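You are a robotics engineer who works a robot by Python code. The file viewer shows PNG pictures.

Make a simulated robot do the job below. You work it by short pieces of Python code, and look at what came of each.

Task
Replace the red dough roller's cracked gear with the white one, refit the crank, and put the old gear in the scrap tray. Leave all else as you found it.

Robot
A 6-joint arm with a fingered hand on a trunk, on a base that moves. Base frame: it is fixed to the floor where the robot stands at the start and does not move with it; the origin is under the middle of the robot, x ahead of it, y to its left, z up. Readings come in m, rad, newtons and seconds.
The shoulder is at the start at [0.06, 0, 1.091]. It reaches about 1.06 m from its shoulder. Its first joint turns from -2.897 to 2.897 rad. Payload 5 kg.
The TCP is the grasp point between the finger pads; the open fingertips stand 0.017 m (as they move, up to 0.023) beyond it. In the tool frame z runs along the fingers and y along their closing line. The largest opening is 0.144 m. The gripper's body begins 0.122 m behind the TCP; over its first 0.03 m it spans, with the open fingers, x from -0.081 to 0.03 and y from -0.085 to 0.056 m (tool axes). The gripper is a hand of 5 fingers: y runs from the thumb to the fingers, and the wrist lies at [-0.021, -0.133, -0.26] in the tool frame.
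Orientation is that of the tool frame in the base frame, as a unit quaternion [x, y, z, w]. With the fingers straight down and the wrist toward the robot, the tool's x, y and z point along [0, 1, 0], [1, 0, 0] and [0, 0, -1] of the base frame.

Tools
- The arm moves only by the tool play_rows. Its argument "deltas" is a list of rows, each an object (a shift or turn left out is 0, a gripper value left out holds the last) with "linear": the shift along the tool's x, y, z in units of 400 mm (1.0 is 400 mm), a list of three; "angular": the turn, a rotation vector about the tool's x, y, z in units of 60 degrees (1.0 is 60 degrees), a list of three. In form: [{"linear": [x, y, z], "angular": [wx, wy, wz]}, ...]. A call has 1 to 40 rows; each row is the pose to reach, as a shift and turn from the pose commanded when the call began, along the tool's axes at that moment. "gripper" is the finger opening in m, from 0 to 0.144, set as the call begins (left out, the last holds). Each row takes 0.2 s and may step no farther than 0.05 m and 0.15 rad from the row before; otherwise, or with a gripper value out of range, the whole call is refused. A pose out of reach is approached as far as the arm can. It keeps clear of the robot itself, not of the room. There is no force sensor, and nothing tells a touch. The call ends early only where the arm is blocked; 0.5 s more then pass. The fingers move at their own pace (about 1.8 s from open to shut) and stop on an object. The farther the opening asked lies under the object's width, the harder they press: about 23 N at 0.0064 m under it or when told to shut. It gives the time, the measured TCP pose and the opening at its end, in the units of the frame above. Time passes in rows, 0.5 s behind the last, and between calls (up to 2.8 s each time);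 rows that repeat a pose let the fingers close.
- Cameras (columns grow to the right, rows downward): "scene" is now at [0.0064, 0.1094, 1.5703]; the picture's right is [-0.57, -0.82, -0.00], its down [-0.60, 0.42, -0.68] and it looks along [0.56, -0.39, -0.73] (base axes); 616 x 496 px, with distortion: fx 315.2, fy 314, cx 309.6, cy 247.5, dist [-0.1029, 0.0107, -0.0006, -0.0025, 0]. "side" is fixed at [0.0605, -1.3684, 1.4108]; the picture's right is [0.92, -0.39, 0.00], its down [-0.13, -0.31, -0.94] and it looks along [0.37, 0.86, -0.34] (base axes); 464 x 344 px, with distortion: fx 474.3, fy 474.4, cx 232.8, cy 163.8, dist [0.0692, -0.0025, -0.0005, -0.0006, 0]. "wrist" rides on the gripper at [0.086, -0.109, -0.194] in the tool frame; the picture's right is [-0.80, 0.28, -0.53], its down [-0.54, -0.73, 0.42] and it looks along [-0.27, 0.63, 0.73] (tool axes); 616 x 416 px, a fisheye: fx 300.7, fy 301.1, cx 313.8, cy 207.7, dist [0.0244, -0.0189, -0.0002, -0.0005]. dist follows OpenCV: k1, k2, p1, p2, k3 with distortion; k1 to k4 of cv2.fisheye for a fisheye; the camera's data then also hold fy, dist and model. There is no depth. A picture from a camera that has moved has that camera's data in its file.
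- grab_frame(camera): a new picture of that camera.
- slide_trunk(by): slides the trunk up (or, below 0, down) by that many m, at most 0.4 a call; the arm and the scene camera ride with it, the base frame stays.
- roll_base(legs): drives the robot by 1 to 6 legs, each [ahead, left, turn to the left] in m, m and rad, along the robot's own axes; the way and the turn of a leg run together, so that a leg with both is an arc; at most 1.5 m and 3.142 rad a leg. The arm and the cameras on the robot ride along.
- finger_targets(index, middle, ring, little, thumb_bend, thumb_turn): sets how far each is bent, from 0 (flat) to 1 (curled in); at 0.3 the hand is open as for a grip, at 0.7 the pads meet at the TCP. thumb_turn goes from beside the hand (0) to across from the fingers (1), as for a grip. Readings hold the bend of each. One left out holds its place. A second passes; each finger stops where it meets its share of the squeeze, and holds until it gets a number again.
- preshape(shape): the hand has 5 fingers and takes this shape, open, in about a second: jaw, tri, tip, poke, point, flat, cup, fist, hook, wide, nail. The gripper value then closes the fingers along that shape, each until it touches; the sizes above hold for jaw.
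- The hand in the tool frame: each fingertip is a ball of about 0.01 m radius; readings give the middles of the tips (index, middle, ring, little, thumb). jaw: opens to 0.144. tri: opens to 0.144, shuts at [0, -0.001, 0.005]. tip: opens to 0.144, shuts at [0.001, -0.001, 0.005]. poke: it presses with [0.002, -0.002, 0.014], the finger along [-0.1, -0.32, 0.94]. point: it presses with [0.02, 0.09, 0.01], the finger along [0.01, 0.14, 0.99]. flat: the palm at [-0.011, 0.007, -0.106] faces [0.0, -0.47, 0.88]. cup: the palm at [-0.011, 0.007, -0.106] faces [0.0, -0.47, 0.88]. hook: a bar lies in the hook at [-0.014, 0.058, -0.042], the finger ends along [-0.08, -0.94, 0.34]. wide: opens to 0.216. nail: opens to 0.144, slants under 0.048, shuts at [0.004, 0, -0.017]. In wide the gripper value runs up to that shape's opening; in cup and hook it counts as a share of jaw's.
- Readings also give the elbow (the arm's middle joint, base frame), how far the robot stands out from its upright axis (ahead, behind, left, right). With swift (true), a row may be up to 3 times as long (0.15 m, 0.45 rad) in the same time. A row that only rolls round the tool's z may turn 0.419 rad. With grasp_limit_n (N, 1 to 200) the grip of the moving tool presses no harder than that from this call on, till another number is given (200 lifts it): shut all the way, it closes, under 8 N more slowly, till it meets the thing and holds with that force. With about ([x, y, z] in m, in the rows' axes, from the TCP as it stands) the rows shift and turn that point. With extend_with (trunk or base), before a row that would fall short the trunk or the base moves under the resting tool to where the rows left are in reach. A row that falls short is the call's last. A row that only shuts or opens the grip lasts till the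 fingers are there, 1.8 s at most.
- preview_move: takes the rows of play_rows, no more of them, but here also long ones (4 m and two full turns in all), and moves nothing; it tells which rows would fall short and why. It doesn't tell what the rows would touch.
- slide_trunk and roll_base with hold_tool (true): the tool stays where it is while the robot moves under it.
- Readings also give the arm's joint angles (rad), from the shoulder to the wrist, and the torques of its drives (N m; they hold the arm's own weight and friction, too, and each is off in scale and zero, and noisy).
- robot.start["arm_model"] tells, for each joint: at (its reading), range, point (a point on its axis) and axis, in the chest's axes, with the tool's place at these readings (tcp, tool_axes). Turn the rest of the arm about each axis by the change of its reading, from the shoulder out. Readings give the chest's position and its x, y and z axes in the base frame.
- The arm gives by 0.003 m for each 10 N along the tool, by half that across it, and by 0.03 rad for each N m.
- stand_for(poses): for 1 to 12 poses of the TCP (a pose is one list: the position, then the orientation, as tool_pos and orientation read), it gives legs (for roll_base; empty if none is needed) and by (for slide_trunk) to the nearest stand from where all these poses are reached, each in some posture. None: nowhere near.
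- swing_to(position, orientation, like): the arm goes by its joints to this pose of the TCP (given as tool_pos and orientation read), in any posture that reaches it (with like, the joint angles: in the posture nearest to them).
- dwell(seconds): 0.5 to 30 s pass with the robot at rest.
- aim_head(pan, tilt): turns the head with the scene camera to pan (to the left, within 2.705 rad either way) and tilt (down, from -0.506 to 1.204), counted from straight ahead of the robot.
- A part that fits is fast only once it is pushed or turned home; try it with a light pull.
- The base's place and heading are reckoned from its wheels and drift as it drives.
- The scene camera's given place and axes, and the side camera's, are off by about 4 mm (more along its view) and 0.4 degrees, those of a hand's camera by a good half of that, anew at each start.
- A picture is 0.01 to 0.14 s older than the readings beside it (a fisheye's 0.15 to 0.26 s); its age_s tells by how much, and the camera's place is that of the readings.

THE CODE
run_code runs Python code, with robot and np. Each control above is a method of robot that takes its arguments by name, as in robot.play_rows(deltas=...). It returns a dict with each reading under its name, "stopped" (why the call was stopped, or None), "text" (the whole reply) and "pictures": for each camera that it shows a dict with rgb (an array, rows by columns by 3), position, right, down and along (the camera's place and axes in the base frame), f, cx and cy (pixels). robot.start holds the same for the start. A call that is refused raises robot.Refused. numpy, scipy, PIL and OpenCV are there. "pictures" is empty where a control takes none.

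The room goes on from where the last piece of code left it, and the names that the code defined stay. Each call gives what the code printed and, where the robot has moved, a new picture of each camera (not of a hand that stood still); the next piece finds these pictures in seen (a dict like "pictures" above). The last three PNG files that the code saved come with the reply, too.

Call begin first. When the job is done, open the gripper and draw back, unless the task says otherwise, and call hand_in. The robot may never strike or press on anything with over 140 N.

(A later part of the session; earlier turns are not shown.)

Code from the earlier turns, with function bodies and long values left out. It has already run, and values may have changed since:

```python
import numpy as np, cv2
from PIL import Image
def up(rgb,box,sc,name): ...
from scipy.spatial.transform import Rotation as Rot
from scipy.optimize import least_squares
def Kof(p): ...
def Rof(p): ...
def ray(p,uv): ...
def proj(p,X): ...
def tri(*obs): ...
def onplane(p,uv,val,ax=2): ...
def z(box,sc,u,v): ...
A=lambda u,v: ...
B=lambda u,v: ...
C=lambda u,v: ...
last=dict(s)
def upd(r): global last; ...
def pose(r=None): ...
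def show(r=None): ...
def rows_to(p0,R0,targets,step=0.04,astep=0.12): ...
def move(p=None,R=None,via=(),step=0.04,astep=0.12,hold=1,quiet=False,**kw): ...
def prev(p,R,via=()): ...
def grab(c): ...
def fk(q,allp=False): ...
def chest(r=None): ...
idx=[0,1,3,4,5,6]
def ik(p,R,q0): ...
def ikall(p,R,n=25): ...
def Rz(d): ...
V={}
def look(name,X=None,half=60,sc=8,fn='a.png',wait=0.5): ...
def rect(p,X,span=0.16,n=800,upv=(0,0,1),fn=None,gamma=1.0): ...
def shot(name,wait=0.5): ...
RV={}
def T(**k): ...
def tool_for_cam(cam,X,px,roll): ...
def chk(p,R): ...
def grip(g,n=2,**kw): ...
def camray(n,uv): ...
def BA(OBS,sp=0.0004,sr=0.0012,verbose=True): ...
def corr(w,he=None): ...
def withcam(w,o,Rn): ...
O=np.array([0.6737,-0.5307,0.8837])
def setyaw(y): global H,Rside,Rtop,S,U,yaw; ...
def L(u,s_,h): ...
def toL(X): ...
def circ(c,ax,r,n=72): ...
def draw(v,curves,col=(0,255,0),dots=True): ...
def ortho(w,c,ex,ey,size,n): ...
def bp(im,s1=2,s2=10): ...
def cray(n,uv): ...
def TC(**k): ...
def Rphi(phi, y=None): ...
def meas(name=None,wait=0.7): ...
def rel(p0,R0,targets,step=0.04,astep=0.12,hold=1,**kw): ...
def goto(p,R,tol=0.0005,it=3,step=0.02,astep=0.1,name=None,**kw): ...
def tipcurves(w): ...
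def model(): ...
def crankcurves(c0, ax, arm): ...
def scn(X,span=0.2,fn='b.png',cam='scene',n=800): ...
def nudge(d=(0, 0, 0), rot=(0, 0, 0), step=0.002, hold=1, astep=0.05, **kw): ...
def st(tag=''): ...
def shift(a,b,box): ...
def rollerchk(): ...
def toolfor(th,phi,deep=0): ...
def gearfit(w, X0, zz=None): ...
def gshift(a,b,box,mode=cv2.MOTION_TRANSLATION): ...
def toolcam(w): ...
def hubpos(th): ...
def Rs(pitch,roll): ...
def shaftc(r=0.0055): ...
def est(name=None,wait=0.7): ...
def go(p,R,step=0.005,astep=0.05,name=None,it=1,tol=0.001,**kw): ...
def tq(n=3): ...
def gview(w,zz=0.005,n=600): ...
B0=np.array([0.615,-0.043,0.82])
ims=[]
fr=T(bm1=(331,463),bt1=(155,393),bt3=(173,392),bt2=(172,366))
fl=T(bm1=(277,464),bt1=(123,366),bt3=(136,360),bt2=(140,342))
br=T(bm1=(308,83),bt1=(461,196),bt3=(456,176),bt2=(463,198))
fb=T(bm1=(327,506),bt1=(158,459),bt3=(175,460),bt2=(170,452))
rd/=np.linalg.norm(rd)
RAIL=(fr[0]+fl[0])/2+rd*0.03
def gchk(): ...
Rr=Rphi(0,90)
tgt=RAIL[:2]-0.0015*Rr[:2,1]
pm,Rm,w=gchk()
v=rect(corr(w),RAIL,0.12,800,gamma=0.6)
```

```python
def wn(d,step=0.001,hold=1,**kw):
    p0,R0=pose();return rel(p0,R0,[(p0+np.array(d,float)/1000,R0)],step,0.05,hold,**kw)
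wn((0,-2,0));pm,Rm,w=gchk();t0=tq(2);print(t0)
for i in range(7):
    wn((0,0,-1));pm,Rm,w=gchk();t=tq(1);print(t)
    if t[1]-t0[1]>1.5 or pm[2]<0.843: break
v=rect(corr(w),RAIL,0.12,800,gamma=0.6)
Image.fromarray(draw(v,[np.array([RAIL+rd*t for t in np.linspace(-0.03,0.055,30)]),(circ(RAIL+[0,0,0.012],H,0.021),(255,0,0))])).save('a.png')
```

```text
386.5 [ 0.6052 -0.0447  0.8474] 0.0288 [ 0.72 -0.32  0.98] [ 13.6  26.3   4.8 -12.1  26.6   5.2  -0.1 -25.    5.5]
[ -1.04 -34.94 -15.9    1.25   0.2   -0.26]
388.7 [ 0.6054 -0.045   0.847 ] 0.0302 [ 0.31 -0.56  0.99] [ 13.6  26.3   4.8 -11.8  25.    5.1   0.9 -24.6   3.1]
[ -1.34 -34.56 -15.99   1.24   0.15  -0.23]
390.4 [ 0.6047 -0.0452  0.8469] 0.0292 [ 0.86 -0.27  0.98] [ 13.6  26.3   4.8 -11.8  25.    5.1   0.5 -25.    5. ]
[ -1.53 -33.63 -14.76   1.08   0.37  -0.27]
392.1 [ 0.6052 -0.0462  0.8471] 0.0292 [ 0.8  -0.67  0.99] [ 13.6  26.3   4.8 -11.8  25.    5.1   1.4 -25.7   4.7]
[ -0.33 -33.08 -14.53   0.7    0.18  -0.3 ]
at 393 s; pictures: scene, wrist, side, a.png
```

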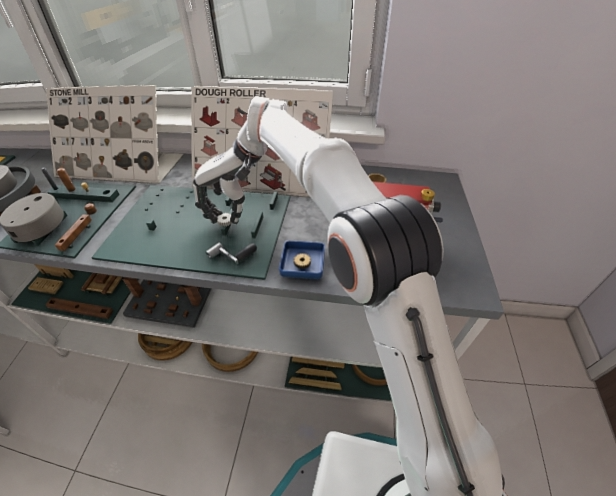

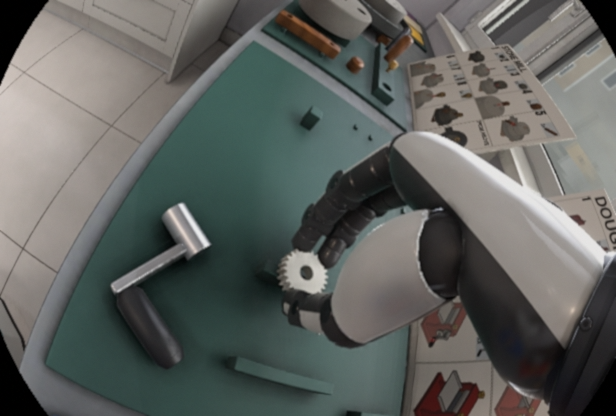

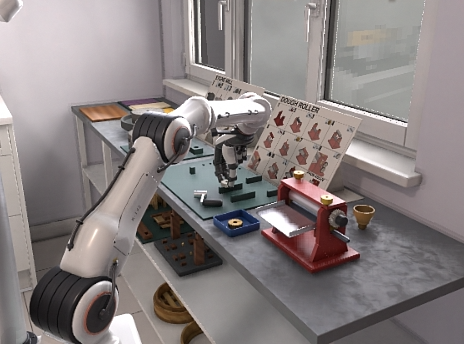

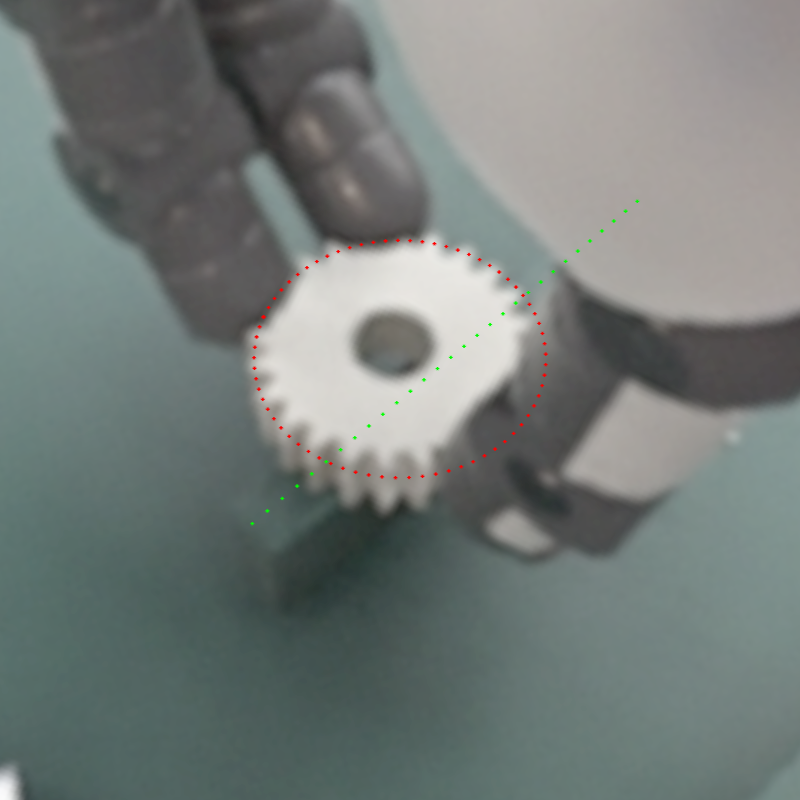

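```python
grip(0.0,3,grasp_limit_n=2.5);pm,Rm,w=gchk();ims=[gview(w,0.0,500)]
for i in range(8):
    wn((0,0,-1));pm,Rm,w=gchk();t=tq(1);print(t)
    if pm[2]<0.8415 or t[1]>-28: break
ims.append(gview(w,0.0,500));ims.append(gview(V['sr3'],0.0,500))
Image.fromarray(np.hstack(ims)).save('a.png')
```

```text
394.4 [ 0.6054 -0.0453  0.8457] 0.0274 [ 1.14 -0.73  0.97] [ 13.   26.1   5.8 -12.   25.8   5.6  -0.5 -25.3   4.9]
395.5 [ 0.6057 -0.0461  0.844 ] 0.0273 [ 2.14 -1.11  0.96] [ 13.   26.1   5.8 -12.   25.8   5.6  -0.5 -25.3   4.9]
[ -0.74 -34.3  -15.28   0.96   0.03  -0.3 ]
397.4 [ 0.6058 -0.0474  0.8429] 0.0279 [ 3.1  -1.23  0.96] [ 12.6  26.5   5.  -12.6  25.2   6.9   0.8 -24.5   4.5]
[ -1.19 -37.35 -17.76   1.81   0.04  -0.19]
399.3 [ 0.6048 -0.0459  0.841 ] 0.0279 [ 3.31 -1.17  0.96] [ 12.5  25.8   5.  -12.4  24.6   5.4   0.8 -24.5   4.5]
[ -2.27 -36.46 -17.61   1.94   0.06  -0.22]
at 400 s; pictures: scene, wrist, side, a.png
```

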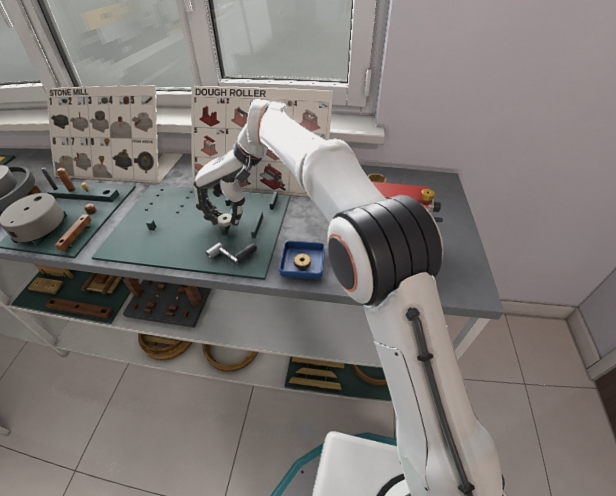

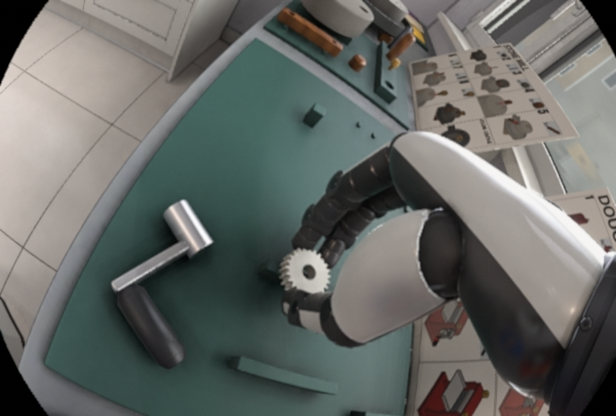

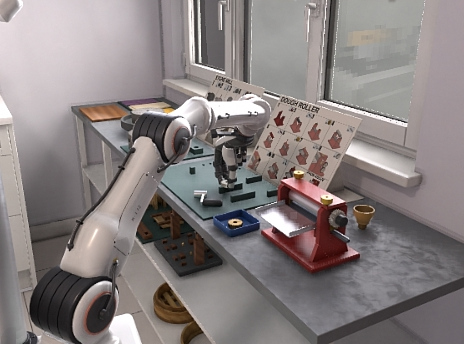

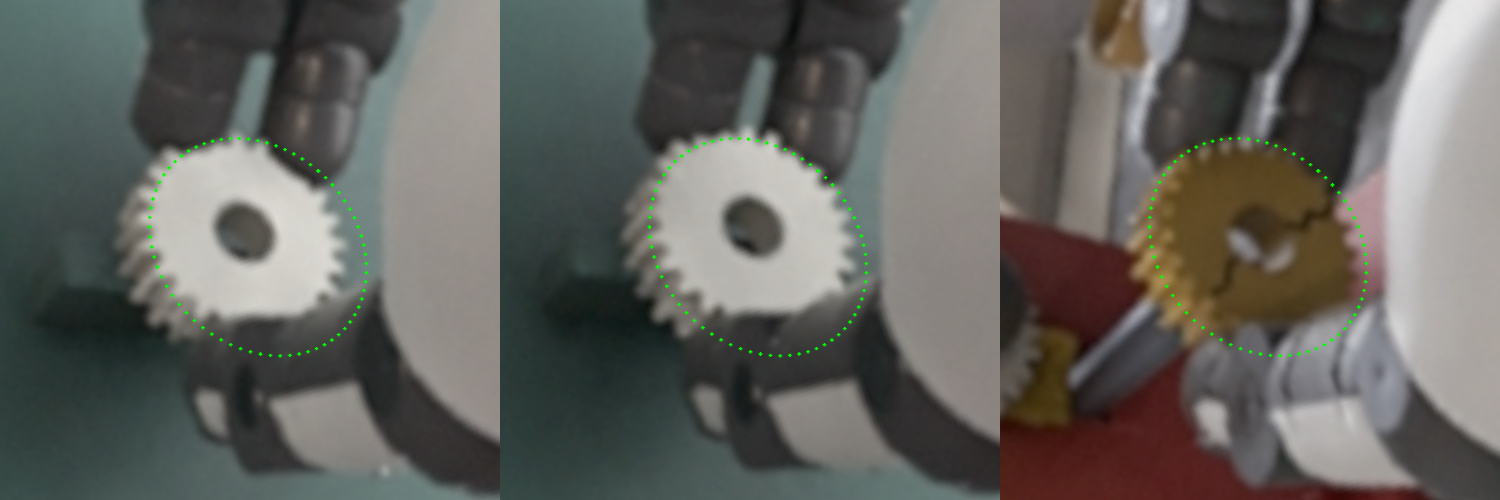

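```python
wn((0,0,-1.2));pm,Rm,w=gchk();print(tq(1))
grip(0.0,3,grasp_limit_n=12);pm,Rm,wa=gchk();V['z0']=wa;print(tq(1))
wn((0,0,8),step=0.002);pm,Rm,wb=gchk();V['z1']=wb
def pixrays(cam,box,ss=3):
    x0,y0,x1,y1=box;u=(np.arange((x1-x0)*ss)+0.5)/ss-0.5+x0;v=(np.arange((y1-y0)*ss)+0.5)/ss-0.5+y0
    uu,vv=np.meshgrid(u,v);n=cv2.fisheye.undistortPoints(np.stack([uu,vv],-1).reshape(-1,1,2),Kof(cam),np.array(cam['dist'],float).reshape(4,1)).reshape(-1,2)
    return (np.c_[n,np.ones(len(n))]@Rof(cam).T).reshape(*uu.shape,3)
def gearpose(w,c0=(0,0.001,0.002),show_=True,angs=((-175,-130),(-55,40),(140,185),(78,102))):
    cam=toolcam(w);box=(272,240,340,306);D=pixrays(cam,box);o=cam['position']
    I=w['rgb'][box[1]:box[3],box[0]:box[2]].astype(np.float32).min(2)/255;I=I**2.2
    def polar(x):
        Rg_=Rot.from_rotvec([x[3],x[4],0]).as_matrix();n=Rg_[:,2];t=((x[:3]-o)@n)/(D@n);P=(o+D*t[...,None]-x[:3])@Rg_
        return np.hypot(P[...,0],P[...,1]),np.arctan2(P[...,1],P[...,0])
    def rend(x):
        r,a=polar(x);ro=0.0193+np.clip(0.0024*np.cos(26*(a-x[5])),-0.0017,0.0017)
        m=np.clip((ro-r)/0.0004+0.5,0,1)*np.clip((r-0.0062)/0.0004+0.5,0,1)
        m=cv2.GaussianBlur(m.astype(np.float32),(0,0),2.0);return cv2.resize(m,I.shape[::-1],interpolation=cv2.INTER_AREA)
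    best=None;x=np.r_[c0,0,0,0]
    for it in range(3):
        r,a=polar(x);r=r[1::3,1::3];a=np.degrees(a[1::3,1::3])
        sect=np.zeros(r.shape,bool)
        for lo,hi in angs: sect|=((a>lo)&(a<hi))|((a+360>lo)&(a+360<hi))
        mk=(r<0.011)|(sect&(r<0.0235)&(r>0.013))
        wh=np.median(I[(r>0.009)&(r<0.014)]);Tg=np.clip((I/wh-0.3)/0.7,0,1)
        sols=[]
        for ph in(np.arange(4)*2*np.pi/104 if it<2 else[x[5]]):
            x0=x.copy();x0[5]=ph
            o_=least_squares(lambda y:(np.clip((rend(y)*0.9+0.1-0.3)/0.7,0,1)-Tg)[mk],x0,x_scale=[1e-3]*3+[0.03]*2+[0.03],diff_step=None,jac=lambda y:np.stack([((np.clip((rend(y+h)*0.9-0.2)/0.7,0,1)-np.clip((rend(y-h)*0.9-0.2)/0.7,0,1))[mk])/(2*h.sum()) for h in np.diag([1e-4]*3+[3e-3]*3)],1),loss='soft_l1',f_scale=0.15,max_nfev=30)
            sols.append((o_.cost,o_.x))
        cost,x=min(sols,key=lambda t:t[0])
    n=Rot.from_rotvec([x[3],x[4],0]).as_matrix()[:,2]
    print('gear c mm',(x[:3]*1000).round(2),'tilt about x,y',np.degrees(x[3:5]).round(1),'cost',round(cost,2))
    return x[:3],n
for n,c0 in(('w4',(0,-0.001,0.006)),('y0',(0,0.002,0.006)),('z0',(0,0.002,0.001)),('z1',(0,0.002,0.001))): print(n,end=' ');gc,gn=gearpose(V[n],c0)
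v=rect(toolcam(V['z1']),[0,0,0.005],0.08,800,upv=(0,1,0),gamma=1.0);Image.fromarray(draw(v,[circ(gc,gn,0.021),circ(gc,gn,0.0062,24),(circ(gc+gn*0.012,gn,0.021),(255,0,0))])).save('a.png')
```

```text
401.2 [ 0.6042 -0.0461  0.8407] 0.0291 [ 4.02 -1.5   0.95] [ 12.5  25.8   5.  -13.   24.    5.4  -0.1 -25.2   4.2]
[ -0.26 -35.27 -16.12   1.29  -0.19  -0.23]
403.4 [ 0.6043 -0.0464  0.8404] 0.0283 [ 4.26 -2.17  0.96] [ 13.   25.    4.8 -13.   24.    5.4   0.2 -24.3   3.2]
[ -1.02 -34.94 -16.24   1.45  -0.04  -0.23]
405.7 [ 0.6055 -0.0469  0.8486] 0.0278 [ 4.27 -2.22  0.96] [ 13.   25.    4.8 -13.   24.    5.4   0.2 -24.3   3.2]
w4 gear c mm [-1.31  1.4  10.93] tilt about x,y [-3.8  3.3] cost 10.72
y0 gear c mm [-1.02  5.34 10.8 ] tilt about x,y [-5.2  1.1] cost 9.91
z0 gear c mm [-0.92  5.38  4.  ] tilt about x,y [-5.4  2.3] cost 8.62
z1 gear c mm [-0.97  5.36  4.24] tilt about x,y [-4.8  2.8] cost 9.07
at 406 s; pictures: scene, wrist, side, a.png
```

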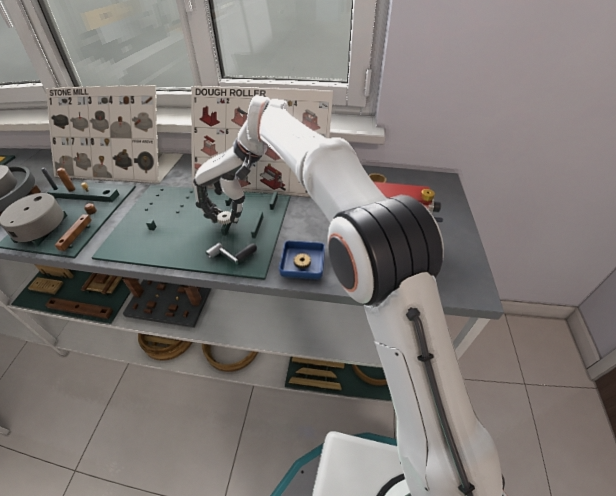

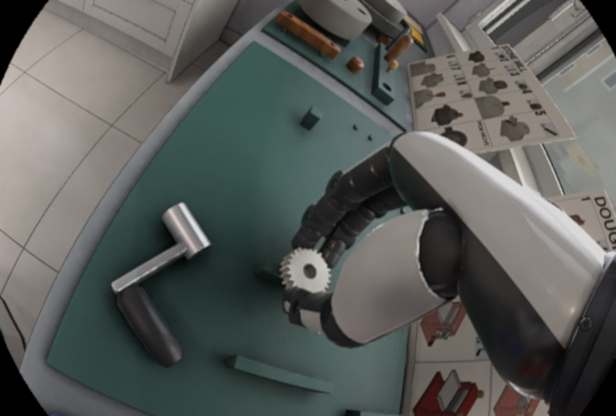

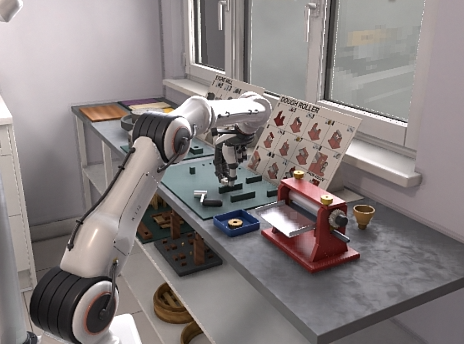

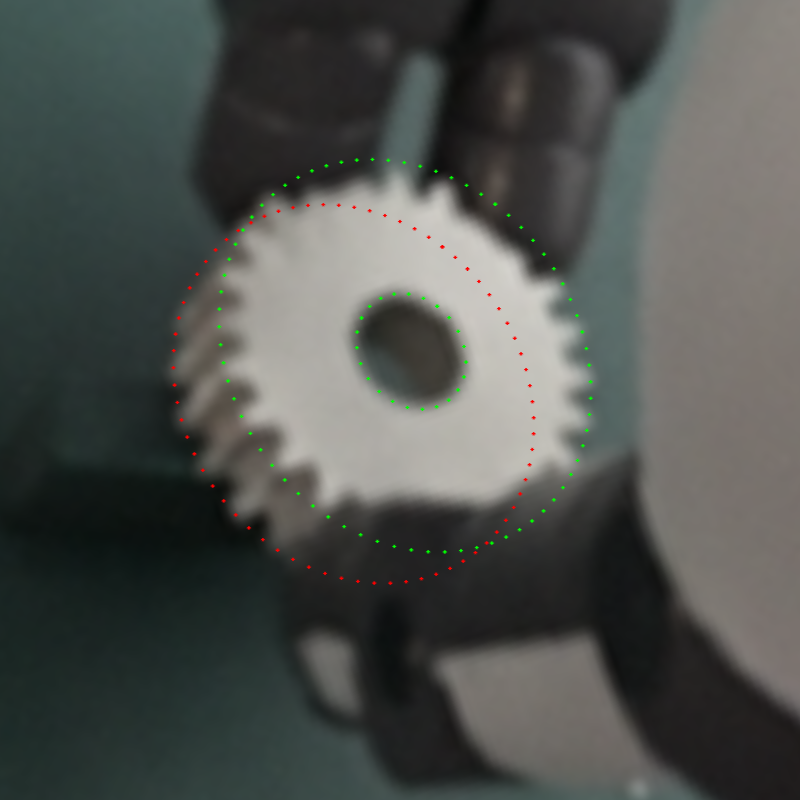

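```python
wn((0,0,50),step=0.01);gchk()
move([0.58,-0.12,1.04],Rphi(0,55),step=0.025,astep=0.08,quiet=True);gchk()
move(L(0,130,150),Rphi(0),via=[([0.6,-0.4,1.05],Rphi(0,20))],step=0.025,astep=0.08,quiet=True);gchk()
Rins=Rs(2.5,3)
move(L(0,130,70),Rins,step=0.025,astep=0.08,quiet=True);gchk()
move(L(-3,100,15),Rins,step=0.015,quiet=True)
pm,Rm,w=go(L(-3,85,0.8),Rins,name='i0',it=2)
gc,gn=gearpose(w,(0,0.002,0.001))
def both(w,ref,X=None,span=0.11,n=700):
    X=L(0,45,0) if X is None else X
    return np.hstack([draw(rect(corr(a),X,span,n,gamma=0.7),model()+shaftc()) for a in(w,ref)])
Image.fromarray(both(w,V['sr3'])).save('a.png')
```

```text
408.0 [ 0.6043 -0.0462  0.8975] 0.0278 [ 4.35 -2.29  0.96] [ 13.   25.    4.8 -13.   24.    5.4   0.2 -24.3   3.2]
411.0 [ 0.5785 -0.12    1.0381] 0.0278 [ 4.41 -2.19  0.96] [ 13.   25.    4.8 -13.   24.    5.4   0.2 -24.3   3.2]
417.6 [ 0.6908 -0.6562  1.0362] 0.0281 [ 4.31 -3.1   0.91] [ 13.   25.    4.8 -13.   24.    5.4   1.5 -23.5   3.6]
423.0 [ 0.6853 -0.6643  0.9525] 0.0285 None [ 13.   25.    4.8 -13.   24.    5.4   0.6 -23.6   4. ]
go L [-4.1 85.1  1. ] err [-1.1  0.1  0.2] deg [0.19 0.1  0.19] gap 0.0282 tq [ -1.26 -31.9  -12.68   2.4    2.83  -0.52]
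gear c mm [ 37.01 -44.11 -82.54] tilt about x,y [20.4 -0.5] cost 80.25
at 428 s; pictures: scene, wrist, side, a.png
```

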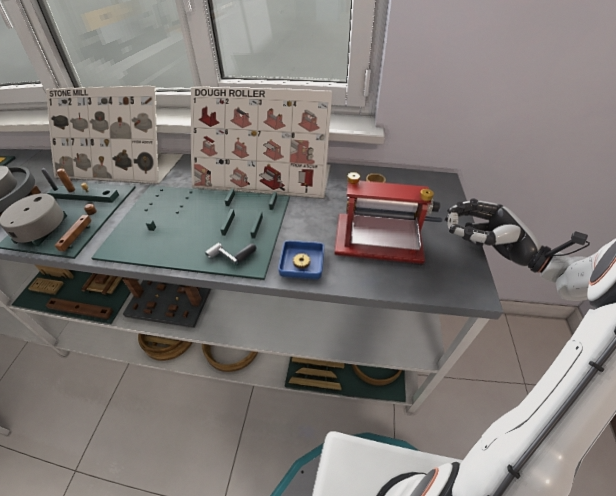

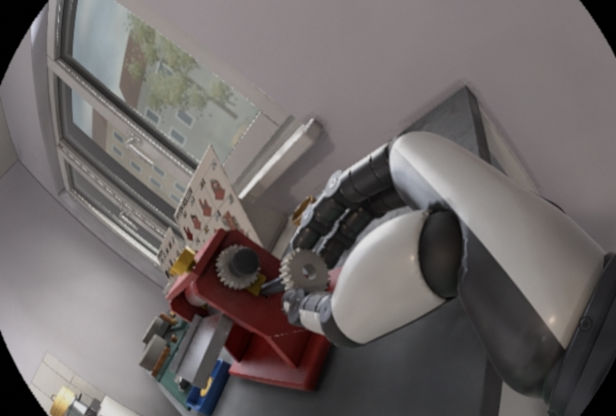

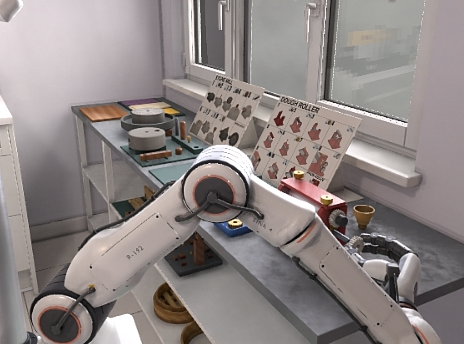

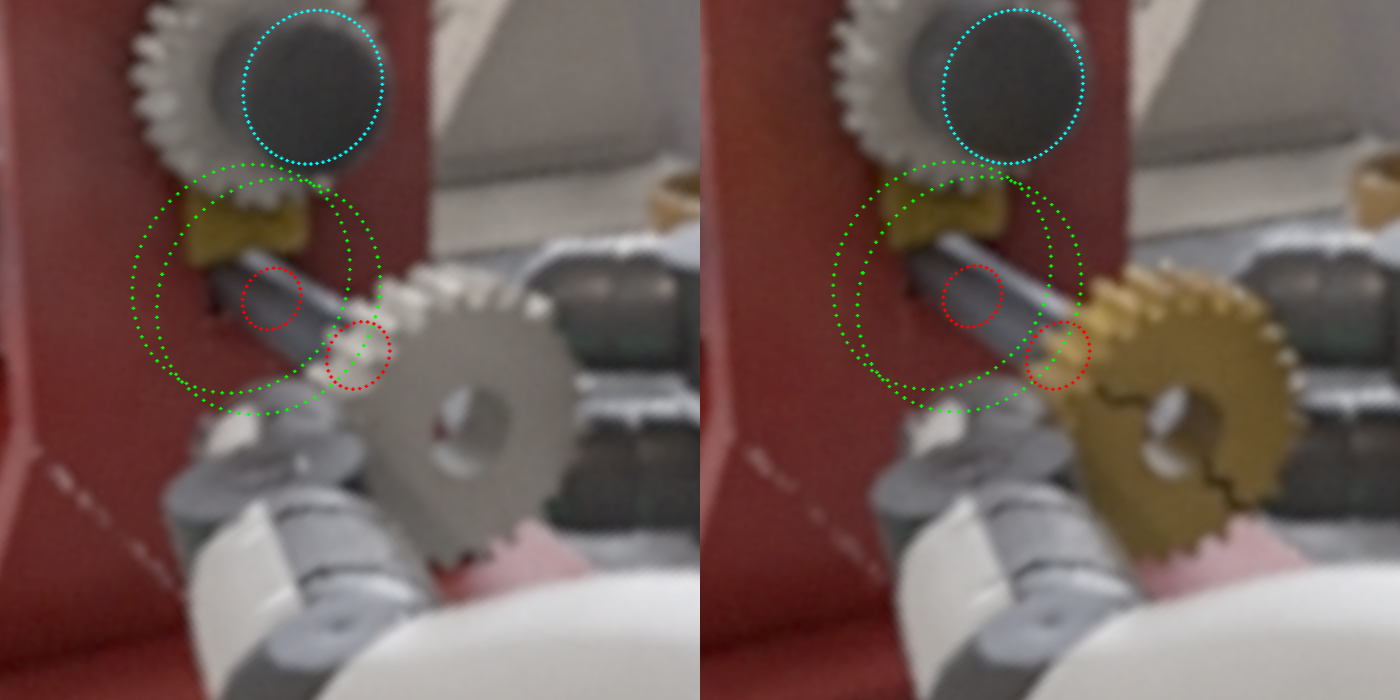

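```python
def patchshift(wa,wb,c,size=0.02,n=60,big=1.6):
    # shift (mm along U,H) of a patch in the plane s=const between two corrected views
    f=lambda w,k:cv2.GaussianBlur(ortho(corr(w),c,U,-H,size*k,int(n*k)).astype(np.float32),(0,0),1.0)
    a=f(wa,1);b=f(wb,big);m=cv2.matchTemplate(b,a,cv2.TM_CCOEFF_NORMED);j,i=np.unravel_index(m.argmax(),m.shape)
    def sub(l,c_,r): return 0.5*(l-r)/(l-2*c_+r)
    if 0<i<m.shape[1]-1 and 0<j<m.shape[0]-1: di=sub(*m[j,i-1:i+2]);dj=sub(*m[j-1:j+2,i])
    else: di=dj=0
    return np.array([(i+di-(m.shape[1]-1)/2)*size/n*1000,-(j+dj-(m.shape[0]-1)/2)*size/n*1000,m.max()]).round(2)
for ref in('sr3','sr2','sr1','s1'):
    print(ref,'cap',patchshift(V[ref],V['i0'],L(0,33,41),0.034),'upgear',patchshift(V[ref],V['i0'],L(-15,15,48),0.024),'root',patchshift(V[ref],V['i0'],L(-3,1,8),0.02),'cornerF',patchshift(V[ref],V['i0'],L(-36,0,60),0.024),'cornerB',patchshift(V[ref],V['i0'],L(36,0,60),0.024),'foot',patchshift(V[ref],V['i0'],L(-50,0,-62),0.03))
ims=[ortho(corr(V[n]),L(0,5,20),U,-H,0.13,650) for n in('i0','sr3')]
Image.fromarray((255*(np.hstack(ims)/255)**0.7).astype(np.uint8)).save('a.png')
```

```text
sr3 cap [ 0.48 -2.29  0.97] upgear [ 0.14 -2.24  0.95] root [ 0.67 -2.66  0.96] cornerF [ 0.14 -2.58  0.99] cornerB [ 0.33 -2.05  0.99] foot [ 0.32 -2.43  1.  ]
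sr2 cap [ 0.66 -1.65  0.96] upgear [ 0.58 -1.93  0.97] root [ 0.79 -1.66  0.93] cornerF [ 0.42 -2.1   0.97] cornerB [ 2.08 -3.99  0.94] foot [ 0.82 -1.33  1.  ]
sr1 cap [ 0.32 -0.26  0.97] upgear [ 0.17 -0.5   0.95] root [ 0.24 -0.28  0.95] cornerF [ 0.05 -0.77  0.97] cornerB [ 2.4  -7.2   0.93] foot [0.3  0.08 1.  ]
s1 cap [-0.96 -0.54  0.93] upgear [-0.69 -0.74  0.96] root [-4.42  4.12  0.54] cornerF [-2.4  -7.2   0.74] cornerB [0.9  0.12 0.88] foot [-0.03  0.31  0.99]
at 428 s; pictures: a.png
```

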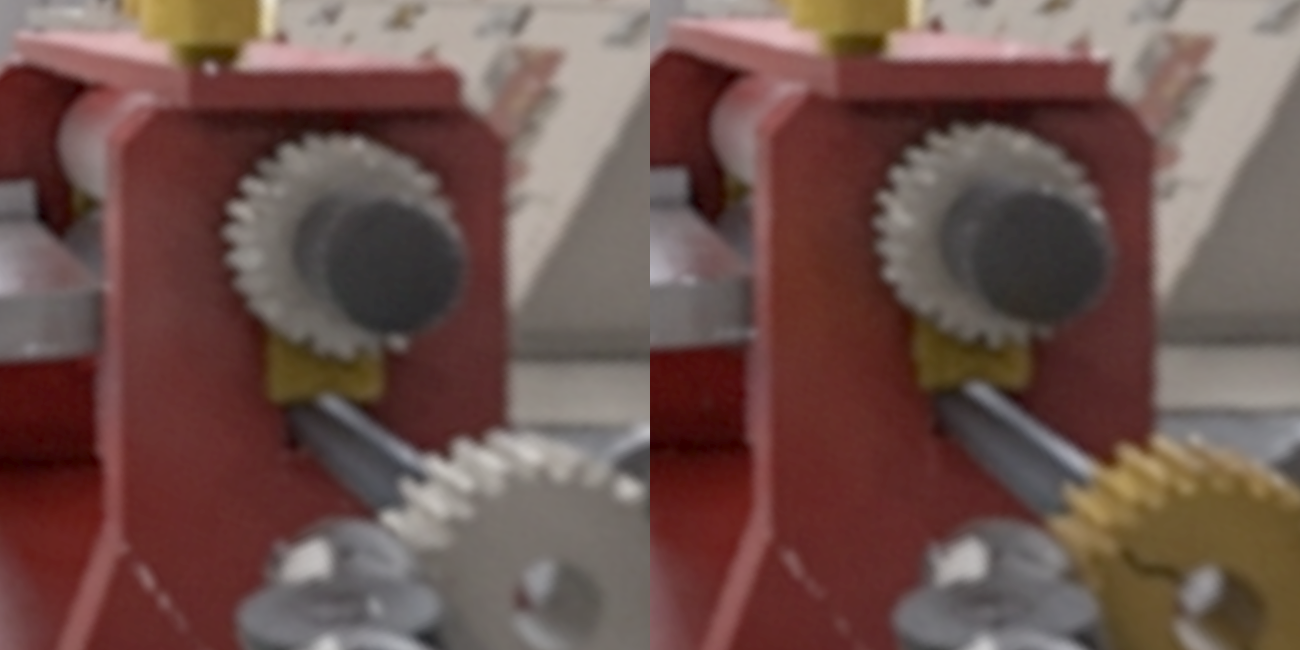

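```python
MASTER=V['sr1']
def fixcam(w,verbose=False):
    ps=np.array([patchshift(MASTER,w,L(0,33,41),0.034),patchshift(MASTER,w,L(-15,15,48),0.024),patchshift(MASTER,w,L(-36,0,60),0.024),patchshift(MASTER,w,L(-50,0,-62),0.03)])
    ps=ps[ps[:,2]>0.85];d=np.median(ps[:,:2],0)
    if verbose: print(ps.tolist())
    c=corr(w);c['position']=c['position']-(U*d[0]+H*d[1])/1000;return c,d
vo=rect(corr(V['sr3']),L(0,45,0),0.11,700);vw=rect(corr(V['i0']),L(0,45,0),0.11,700)
def topix(v,w,uv): o,d=ray(v,uv);return proj(corr(w),o+d*0.2)
pxo=topix(vo,V['sr3'],(484,431));pxw=topix(vw,V['i0'],(471,431));print(pxo,pxw, proj(toolcam(V['z1']),np.array([-0.97,5.36,4.24])/1000))
def boreL(w,px,zt):
    c,d=fixcam(w);pm,Rm=w['toolm'];o,dd=ray(c,px);s_face=toL(pm)[1]-zt
    t=(s_face/1000-(o-O)@S)/(dd@S);return toL(o+t*dd),d
for n in('sq1','sq2','sq3','sr0','sr1','sr2','sr3'): print(n,*[a.round(2) for a in boreL(V[n],pxo,0.7)],toL(V[n]['toolm'][0]).round(1))
print('white',*[a.round(2) for a in boreL(V['i0'],pxw,1.0)])
print('in tool: old',onplane(toolcam(V['sr3']),pxo,0.0007)*1000,'white',onplane(toolcam(V['i0']),pxw,0.001)*1000)
```

```text
[309.8386 274.4141] [309.3234 271.2098] [309.7318 270.9641]
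sq1 [ 0.47 34.57 -1.57] [-0.53  0.65] [-1.  35.3  0.9]
sq2 [ 1.16 42.82 -1.69] [0.08 0.08] [-0.  43.5  0.7]
sq3 [ 1.34 50.26 -1.39] [2.34 1.17] [ 0.4 51.   1.6]
sr0 [ 1.39 55.77 -1.55] [0.02 0.52] [ 0.  56.5  0.7]
sr1 [ 1.81 62.94 -1.38] [ 0.   -0.01] [ 0.4 63.6  1. ]
sr2 [ 1.03 71.42 -1.62] [-0.4   1.42] [-0.1 72.1  1.2]
sr3 [ 1.35 84.23 -1.23] [-0.02  1.79] [ 0.4 84.9  1.4]
white [-1.08 84.07  0.72] [ 0.24 -0.38]
in tool: old [-0.4219  0.7283  0.7   ] white [0.7539 3.1284 1.    ]
at 428 s; pictures: none, as the robot has not moved
```

```python
AX=np.array([1.3,-1.55])
def wchk(name=None):
    pm,Rm,w=est(name);b,d=boreL(w,pxw,1.0);e=b[[0,2]]-AX
    print('TCP',toL(pm).round(1),'bore off',e.round(2),'tq',np.array(last['joint torques'])[idx],'inhand',gshift(V['i0'],w,(296,256,324,286)),last['finger_gap']);return pm,e,w
nudge((2.2,-12,-2.0),step=0.003);pm,e,w=wchk()
nudge((-0.8*e[0],68-toL(pm)[1],-0.8*e[1]),step=0.002);pm,e,w=wchk()
if np.linalg.norm(e)>0.6: nudge((-0.8*e[0],-0.5,-0.8*e[1]),step=0.002);pm,e,w=wchk()
Image.fromarray(both(w,V['sr2'])).save('a.png');scn(L(0,45,0),0.15);
```

```text
TCP [-2.3 72.9 -1.3] bore off [-0.46  0.24] tq [ -1.47 -32.39 -13.8    2.24   2.82  -0.35] inhand [ 0.01 -0.44  0.74] 0.028
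TCP [-1.8 68.6 -1.2] bore off [ 0.19 -0.69] tq [ -1.42 -31.99 -12.8    2.3    2.91  -0.43] inhand [-1.81  1.9   0.62] 0.028
TCP [-1.  67.5 -0.5] bore off [1.26 0.45] tq [ -1.53 -31.68 -12.2    2.48   2.87  -0.4 ] inhand [-0.42 -0.19  0.62] 0.0283
at 433 s; pictures: scene, wrist, side, a.png, b.png
```

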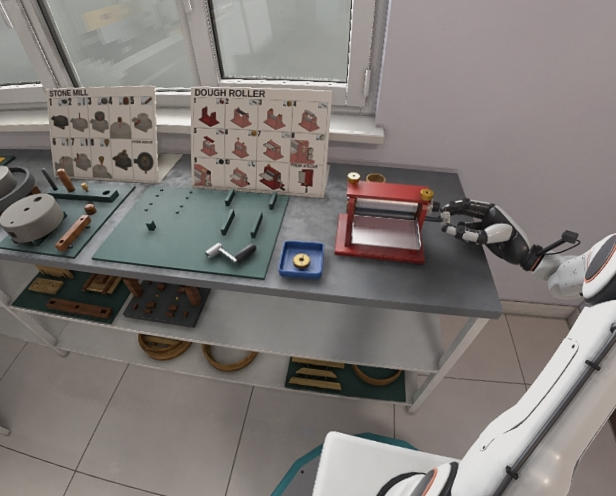

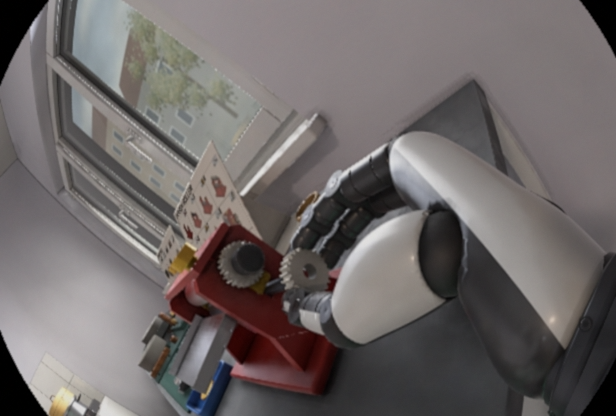

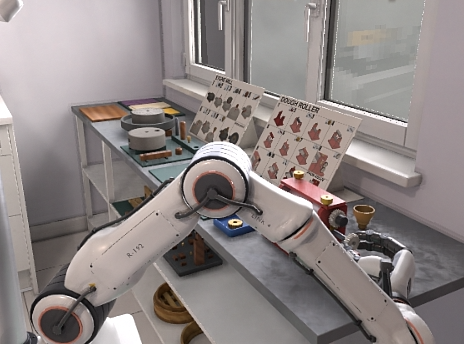

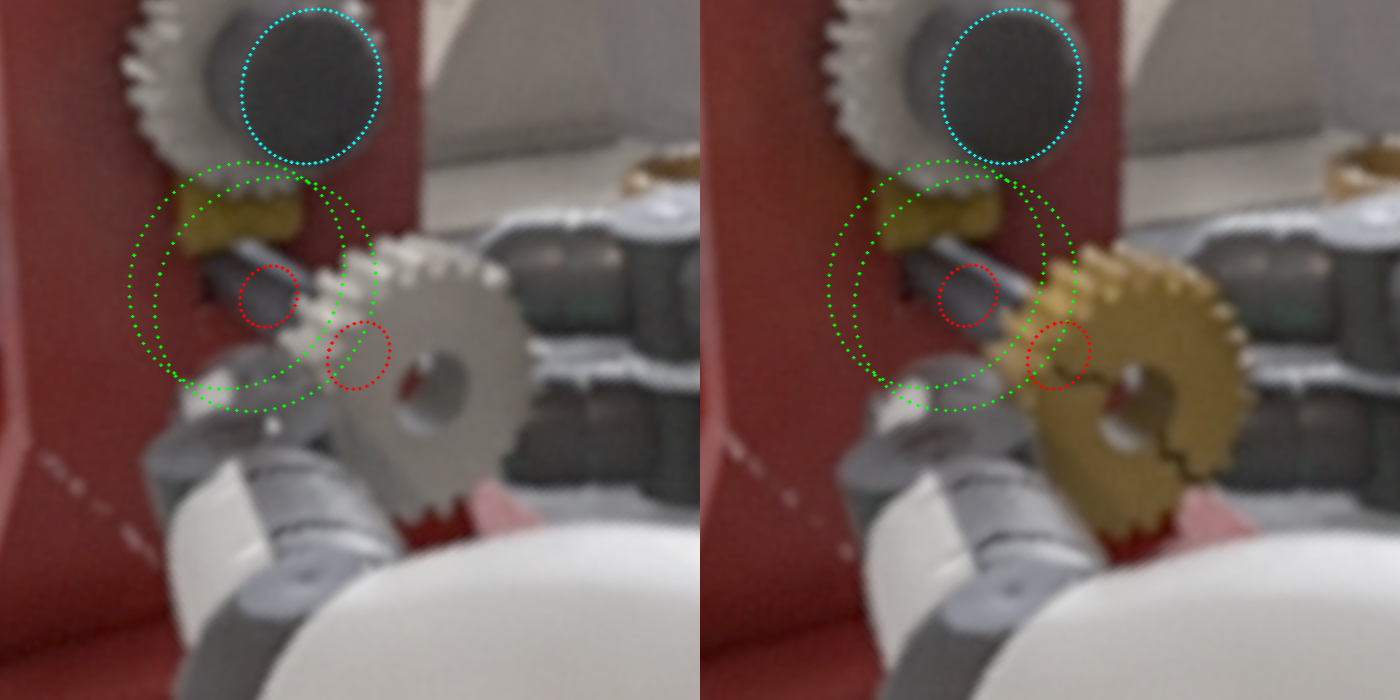

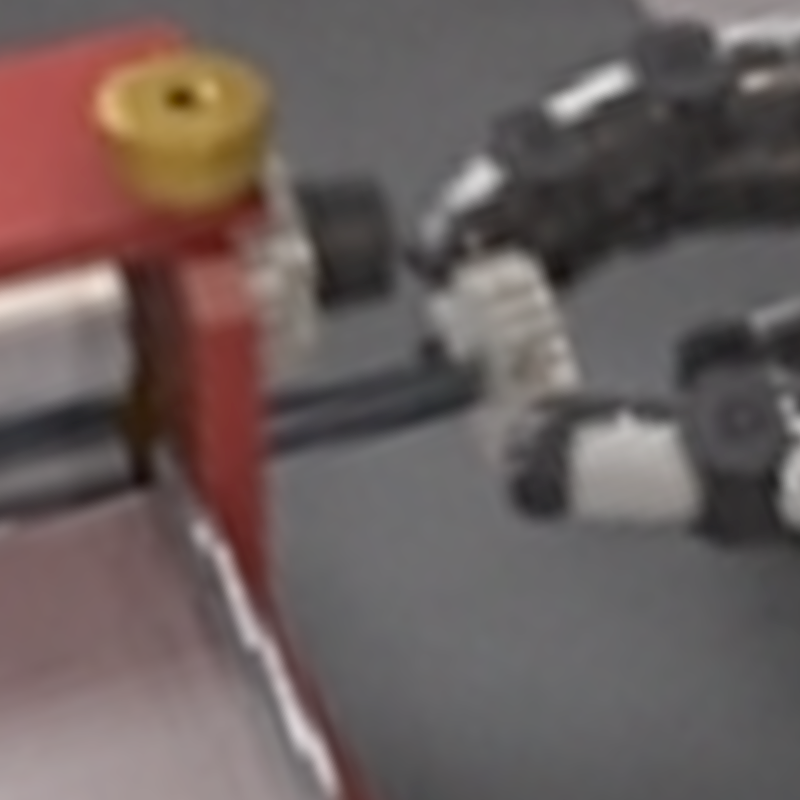

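```python
nudge((-0.5,-2,-0.2),step=0.001);pm,e,w=wchk();ims=[]
for i in range(8):
    nudge((0,-2,0),step=0.001);pm,e,w=wchk();ims.append(rect(corr(w),L(0,50,0),0.07,400,gamma=0.7)['rgb'])
    if last['joint torques'][0]<-4.0: print('resist');break
while len(ims)<8: ims.append(ims[-1]*0)
Image.fromarray(np.vstack([np.hstack(ims[:4]),np.hstack(ims[4:])])).save('a.png');scn(L(0,45,0),0.15);
```

```text
TCP [-1.  65.5 -1.3] bore off [0.49 0.43] tq [ -1.28 -31.63 -13.16   2.36   2.91  -0.43] inhand [-2.25  2.31  0.57] 0.0283
TCP [-1.  62.4 -0.4] bore off [ 0.93 -0.08] tq [ -0.9  -31.92 -13.3    2.39   2.95  -0.45] inhand [-2.01  3.41  0.54] 0.0276
TCP [-0.6 60.4  0.2] bore off [0.77 0.29] tq [ -1.29 -31.   -13.84   2.36   2.89  -0.48] inhand [-1.73  4.13  0.54] 0.0281
TCP [-1.4 58.  -1.2] bore off [ 1.22 -0.15] tq [ -1.63 -31.47 -13.27   2.68   2.95  -0.41] inhand [-2.03  4.37  0.54] 0.0281
TCP [-0.3 56.8 -0.3] bore off [1.44 0.37] tq [ -1.87 -31.38 -13.97   2.73   2.79  -0.46] inhand [-1.72  5.    0.53] 0.0287
TCP [-1.4 54.9 -0.2] bore off [0.84 0.57] tq [ -2.08 -31.5  -13.28   2.28   2.9   -0.5 ] inhand [-1.74  4.64  0.54] 0.0288
TCP [-1.8 52.8 -0. ] bore off [0.45 0.83] tq [ -1.25 -31.05 -13.42   2.11   3.2   -0.51] inhand [-1.04  5.08  0.5 ] 0.0281
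TCP [-1.9 51.2 -0.5] bore off [1.09 0.42] tq [ -2.15 -30.62 -13.15   2.44   2.4   -0.54] inhand [0.06 5.44 0.48] 0.0281
TCP [-0.7 48.6 -0.7] bore off [1.41 0.63] tq [ -1.62 -30.51 -13.27   2.51   2.64  -0.63] inhand [2.68 2.79 0.52] 0.028
at 446 s; pictures: scene, wrist, side, a.png, b.png
```

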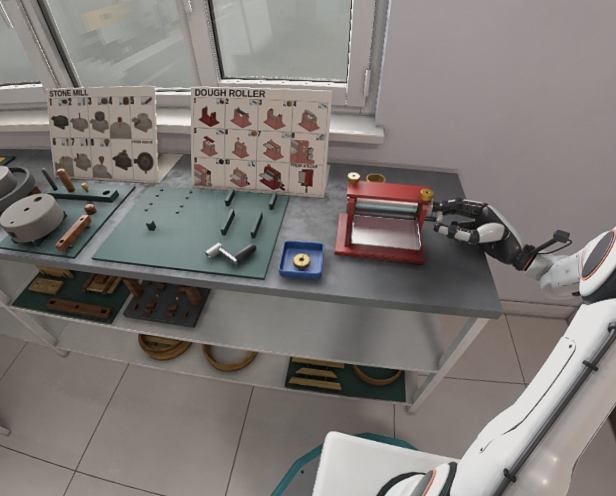

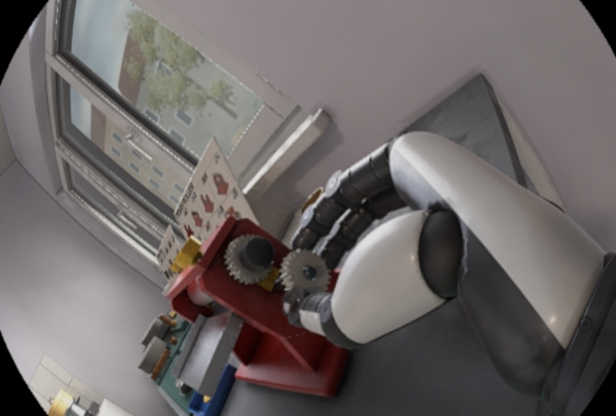

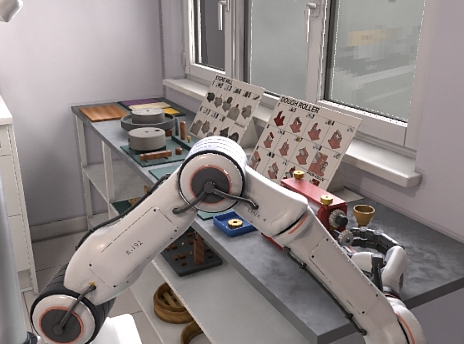

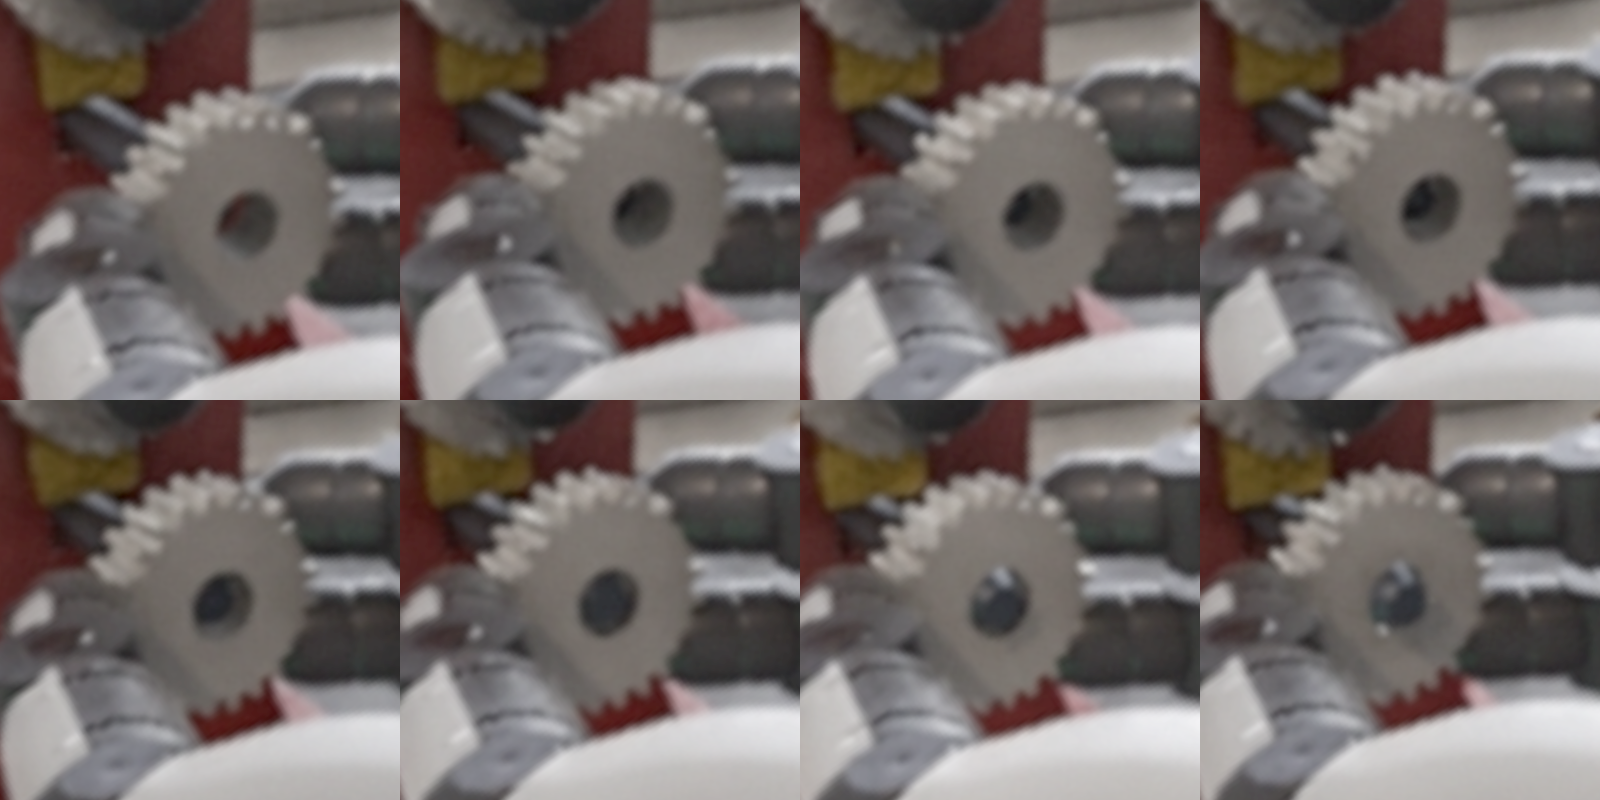

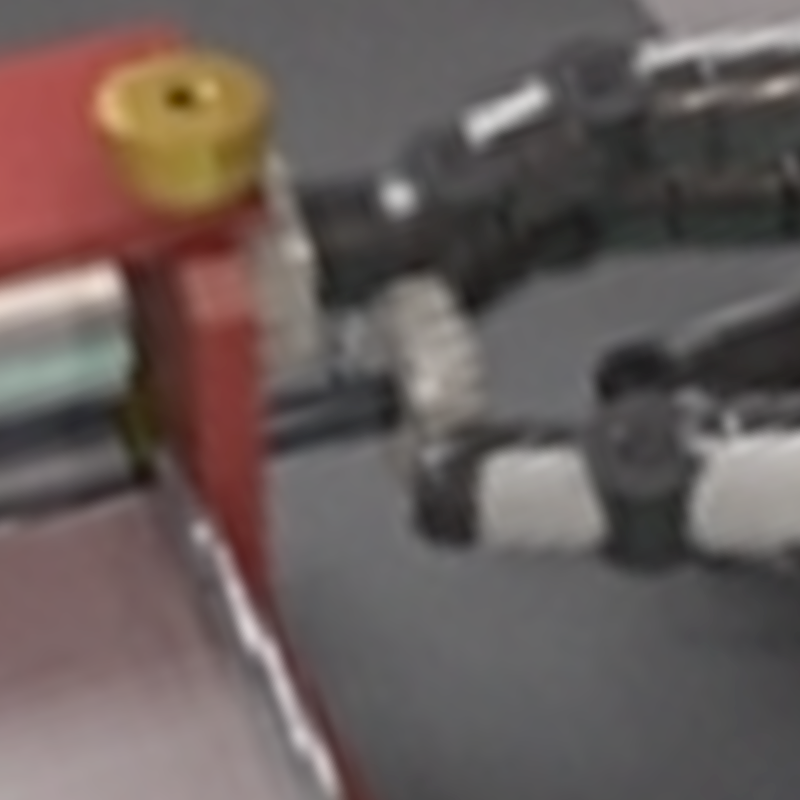

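```python
def wchk(name=None):
    pm,Rm,w=est(name);print('TCP',toL(pm).round(1),'tq',np.array(last['joint torques'])[idx],last['finger_gap']);return pm,w
ims=[]
for d in(-6,-6,-5,-3,-2,-2,-2,-2):
    nudge((-0.1,d,0),step=0.0015);pm,w=wchk();ims.append(draw(rect(corr(w),L(0,25,5),0.085,400,gamma=0.7),model()[1:2]))
    if last['joint torques'][0]<-4.5: print('resist');break
while len(ims)<8: ims.append(ims[-1]*0)
Image.fromarray(np.vstack([np.hstack(ims[:4]),np.hstack(ims[4:])])).save('a.png');scn(L(0,25,0),0.15);rollerchk();
```

```text
TCP [-2.1 43.8 -0.6] tq [ -1.67 -30.64 -13.47   2.29   2.99  -0.48] 0.0282
TCP [-0.7 36.7 -0.4] tq [ -1.92 -32.57 -14.24   3.23   3.77  -0.25] 0.0283
TCP [-1.  33.  -0.8] tq [ -2.13 -32.56 -14.15   3.18   3.37  -0.36] 0.0285
TCP [-1.1 29.6 -0.7] tq [ -1.93 -31.68 -13.05   2.43   3.25  -0.42] 0.0286
TCP [-2.8 26.8 -0.9] tq [ -0.81 -30.39 -12.91   2.22   2.79  -0.53] 0.0281
TCP [-2.2 25.5  0.1] tq [ -1.61 -30.1  -13.15   2.21   2.87  -0.39] 0.027
TCP [-2.3 22.5 -0.5] tq [ -1.3  -30.57 -13.14   2.24   3.01  -0.39] 0.0269
TCP [-2.7 21.3 -0.2] tq [ -0.94 -30.08 -13.64   2.24   2.92  -0.42] 0.0269
   roller shift px scene [-0.16 -0.06  0.97] side [-1.21 -9.47  0.68]
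at 460 s; pictures: scene, wrist, side, a.png, b.png
```

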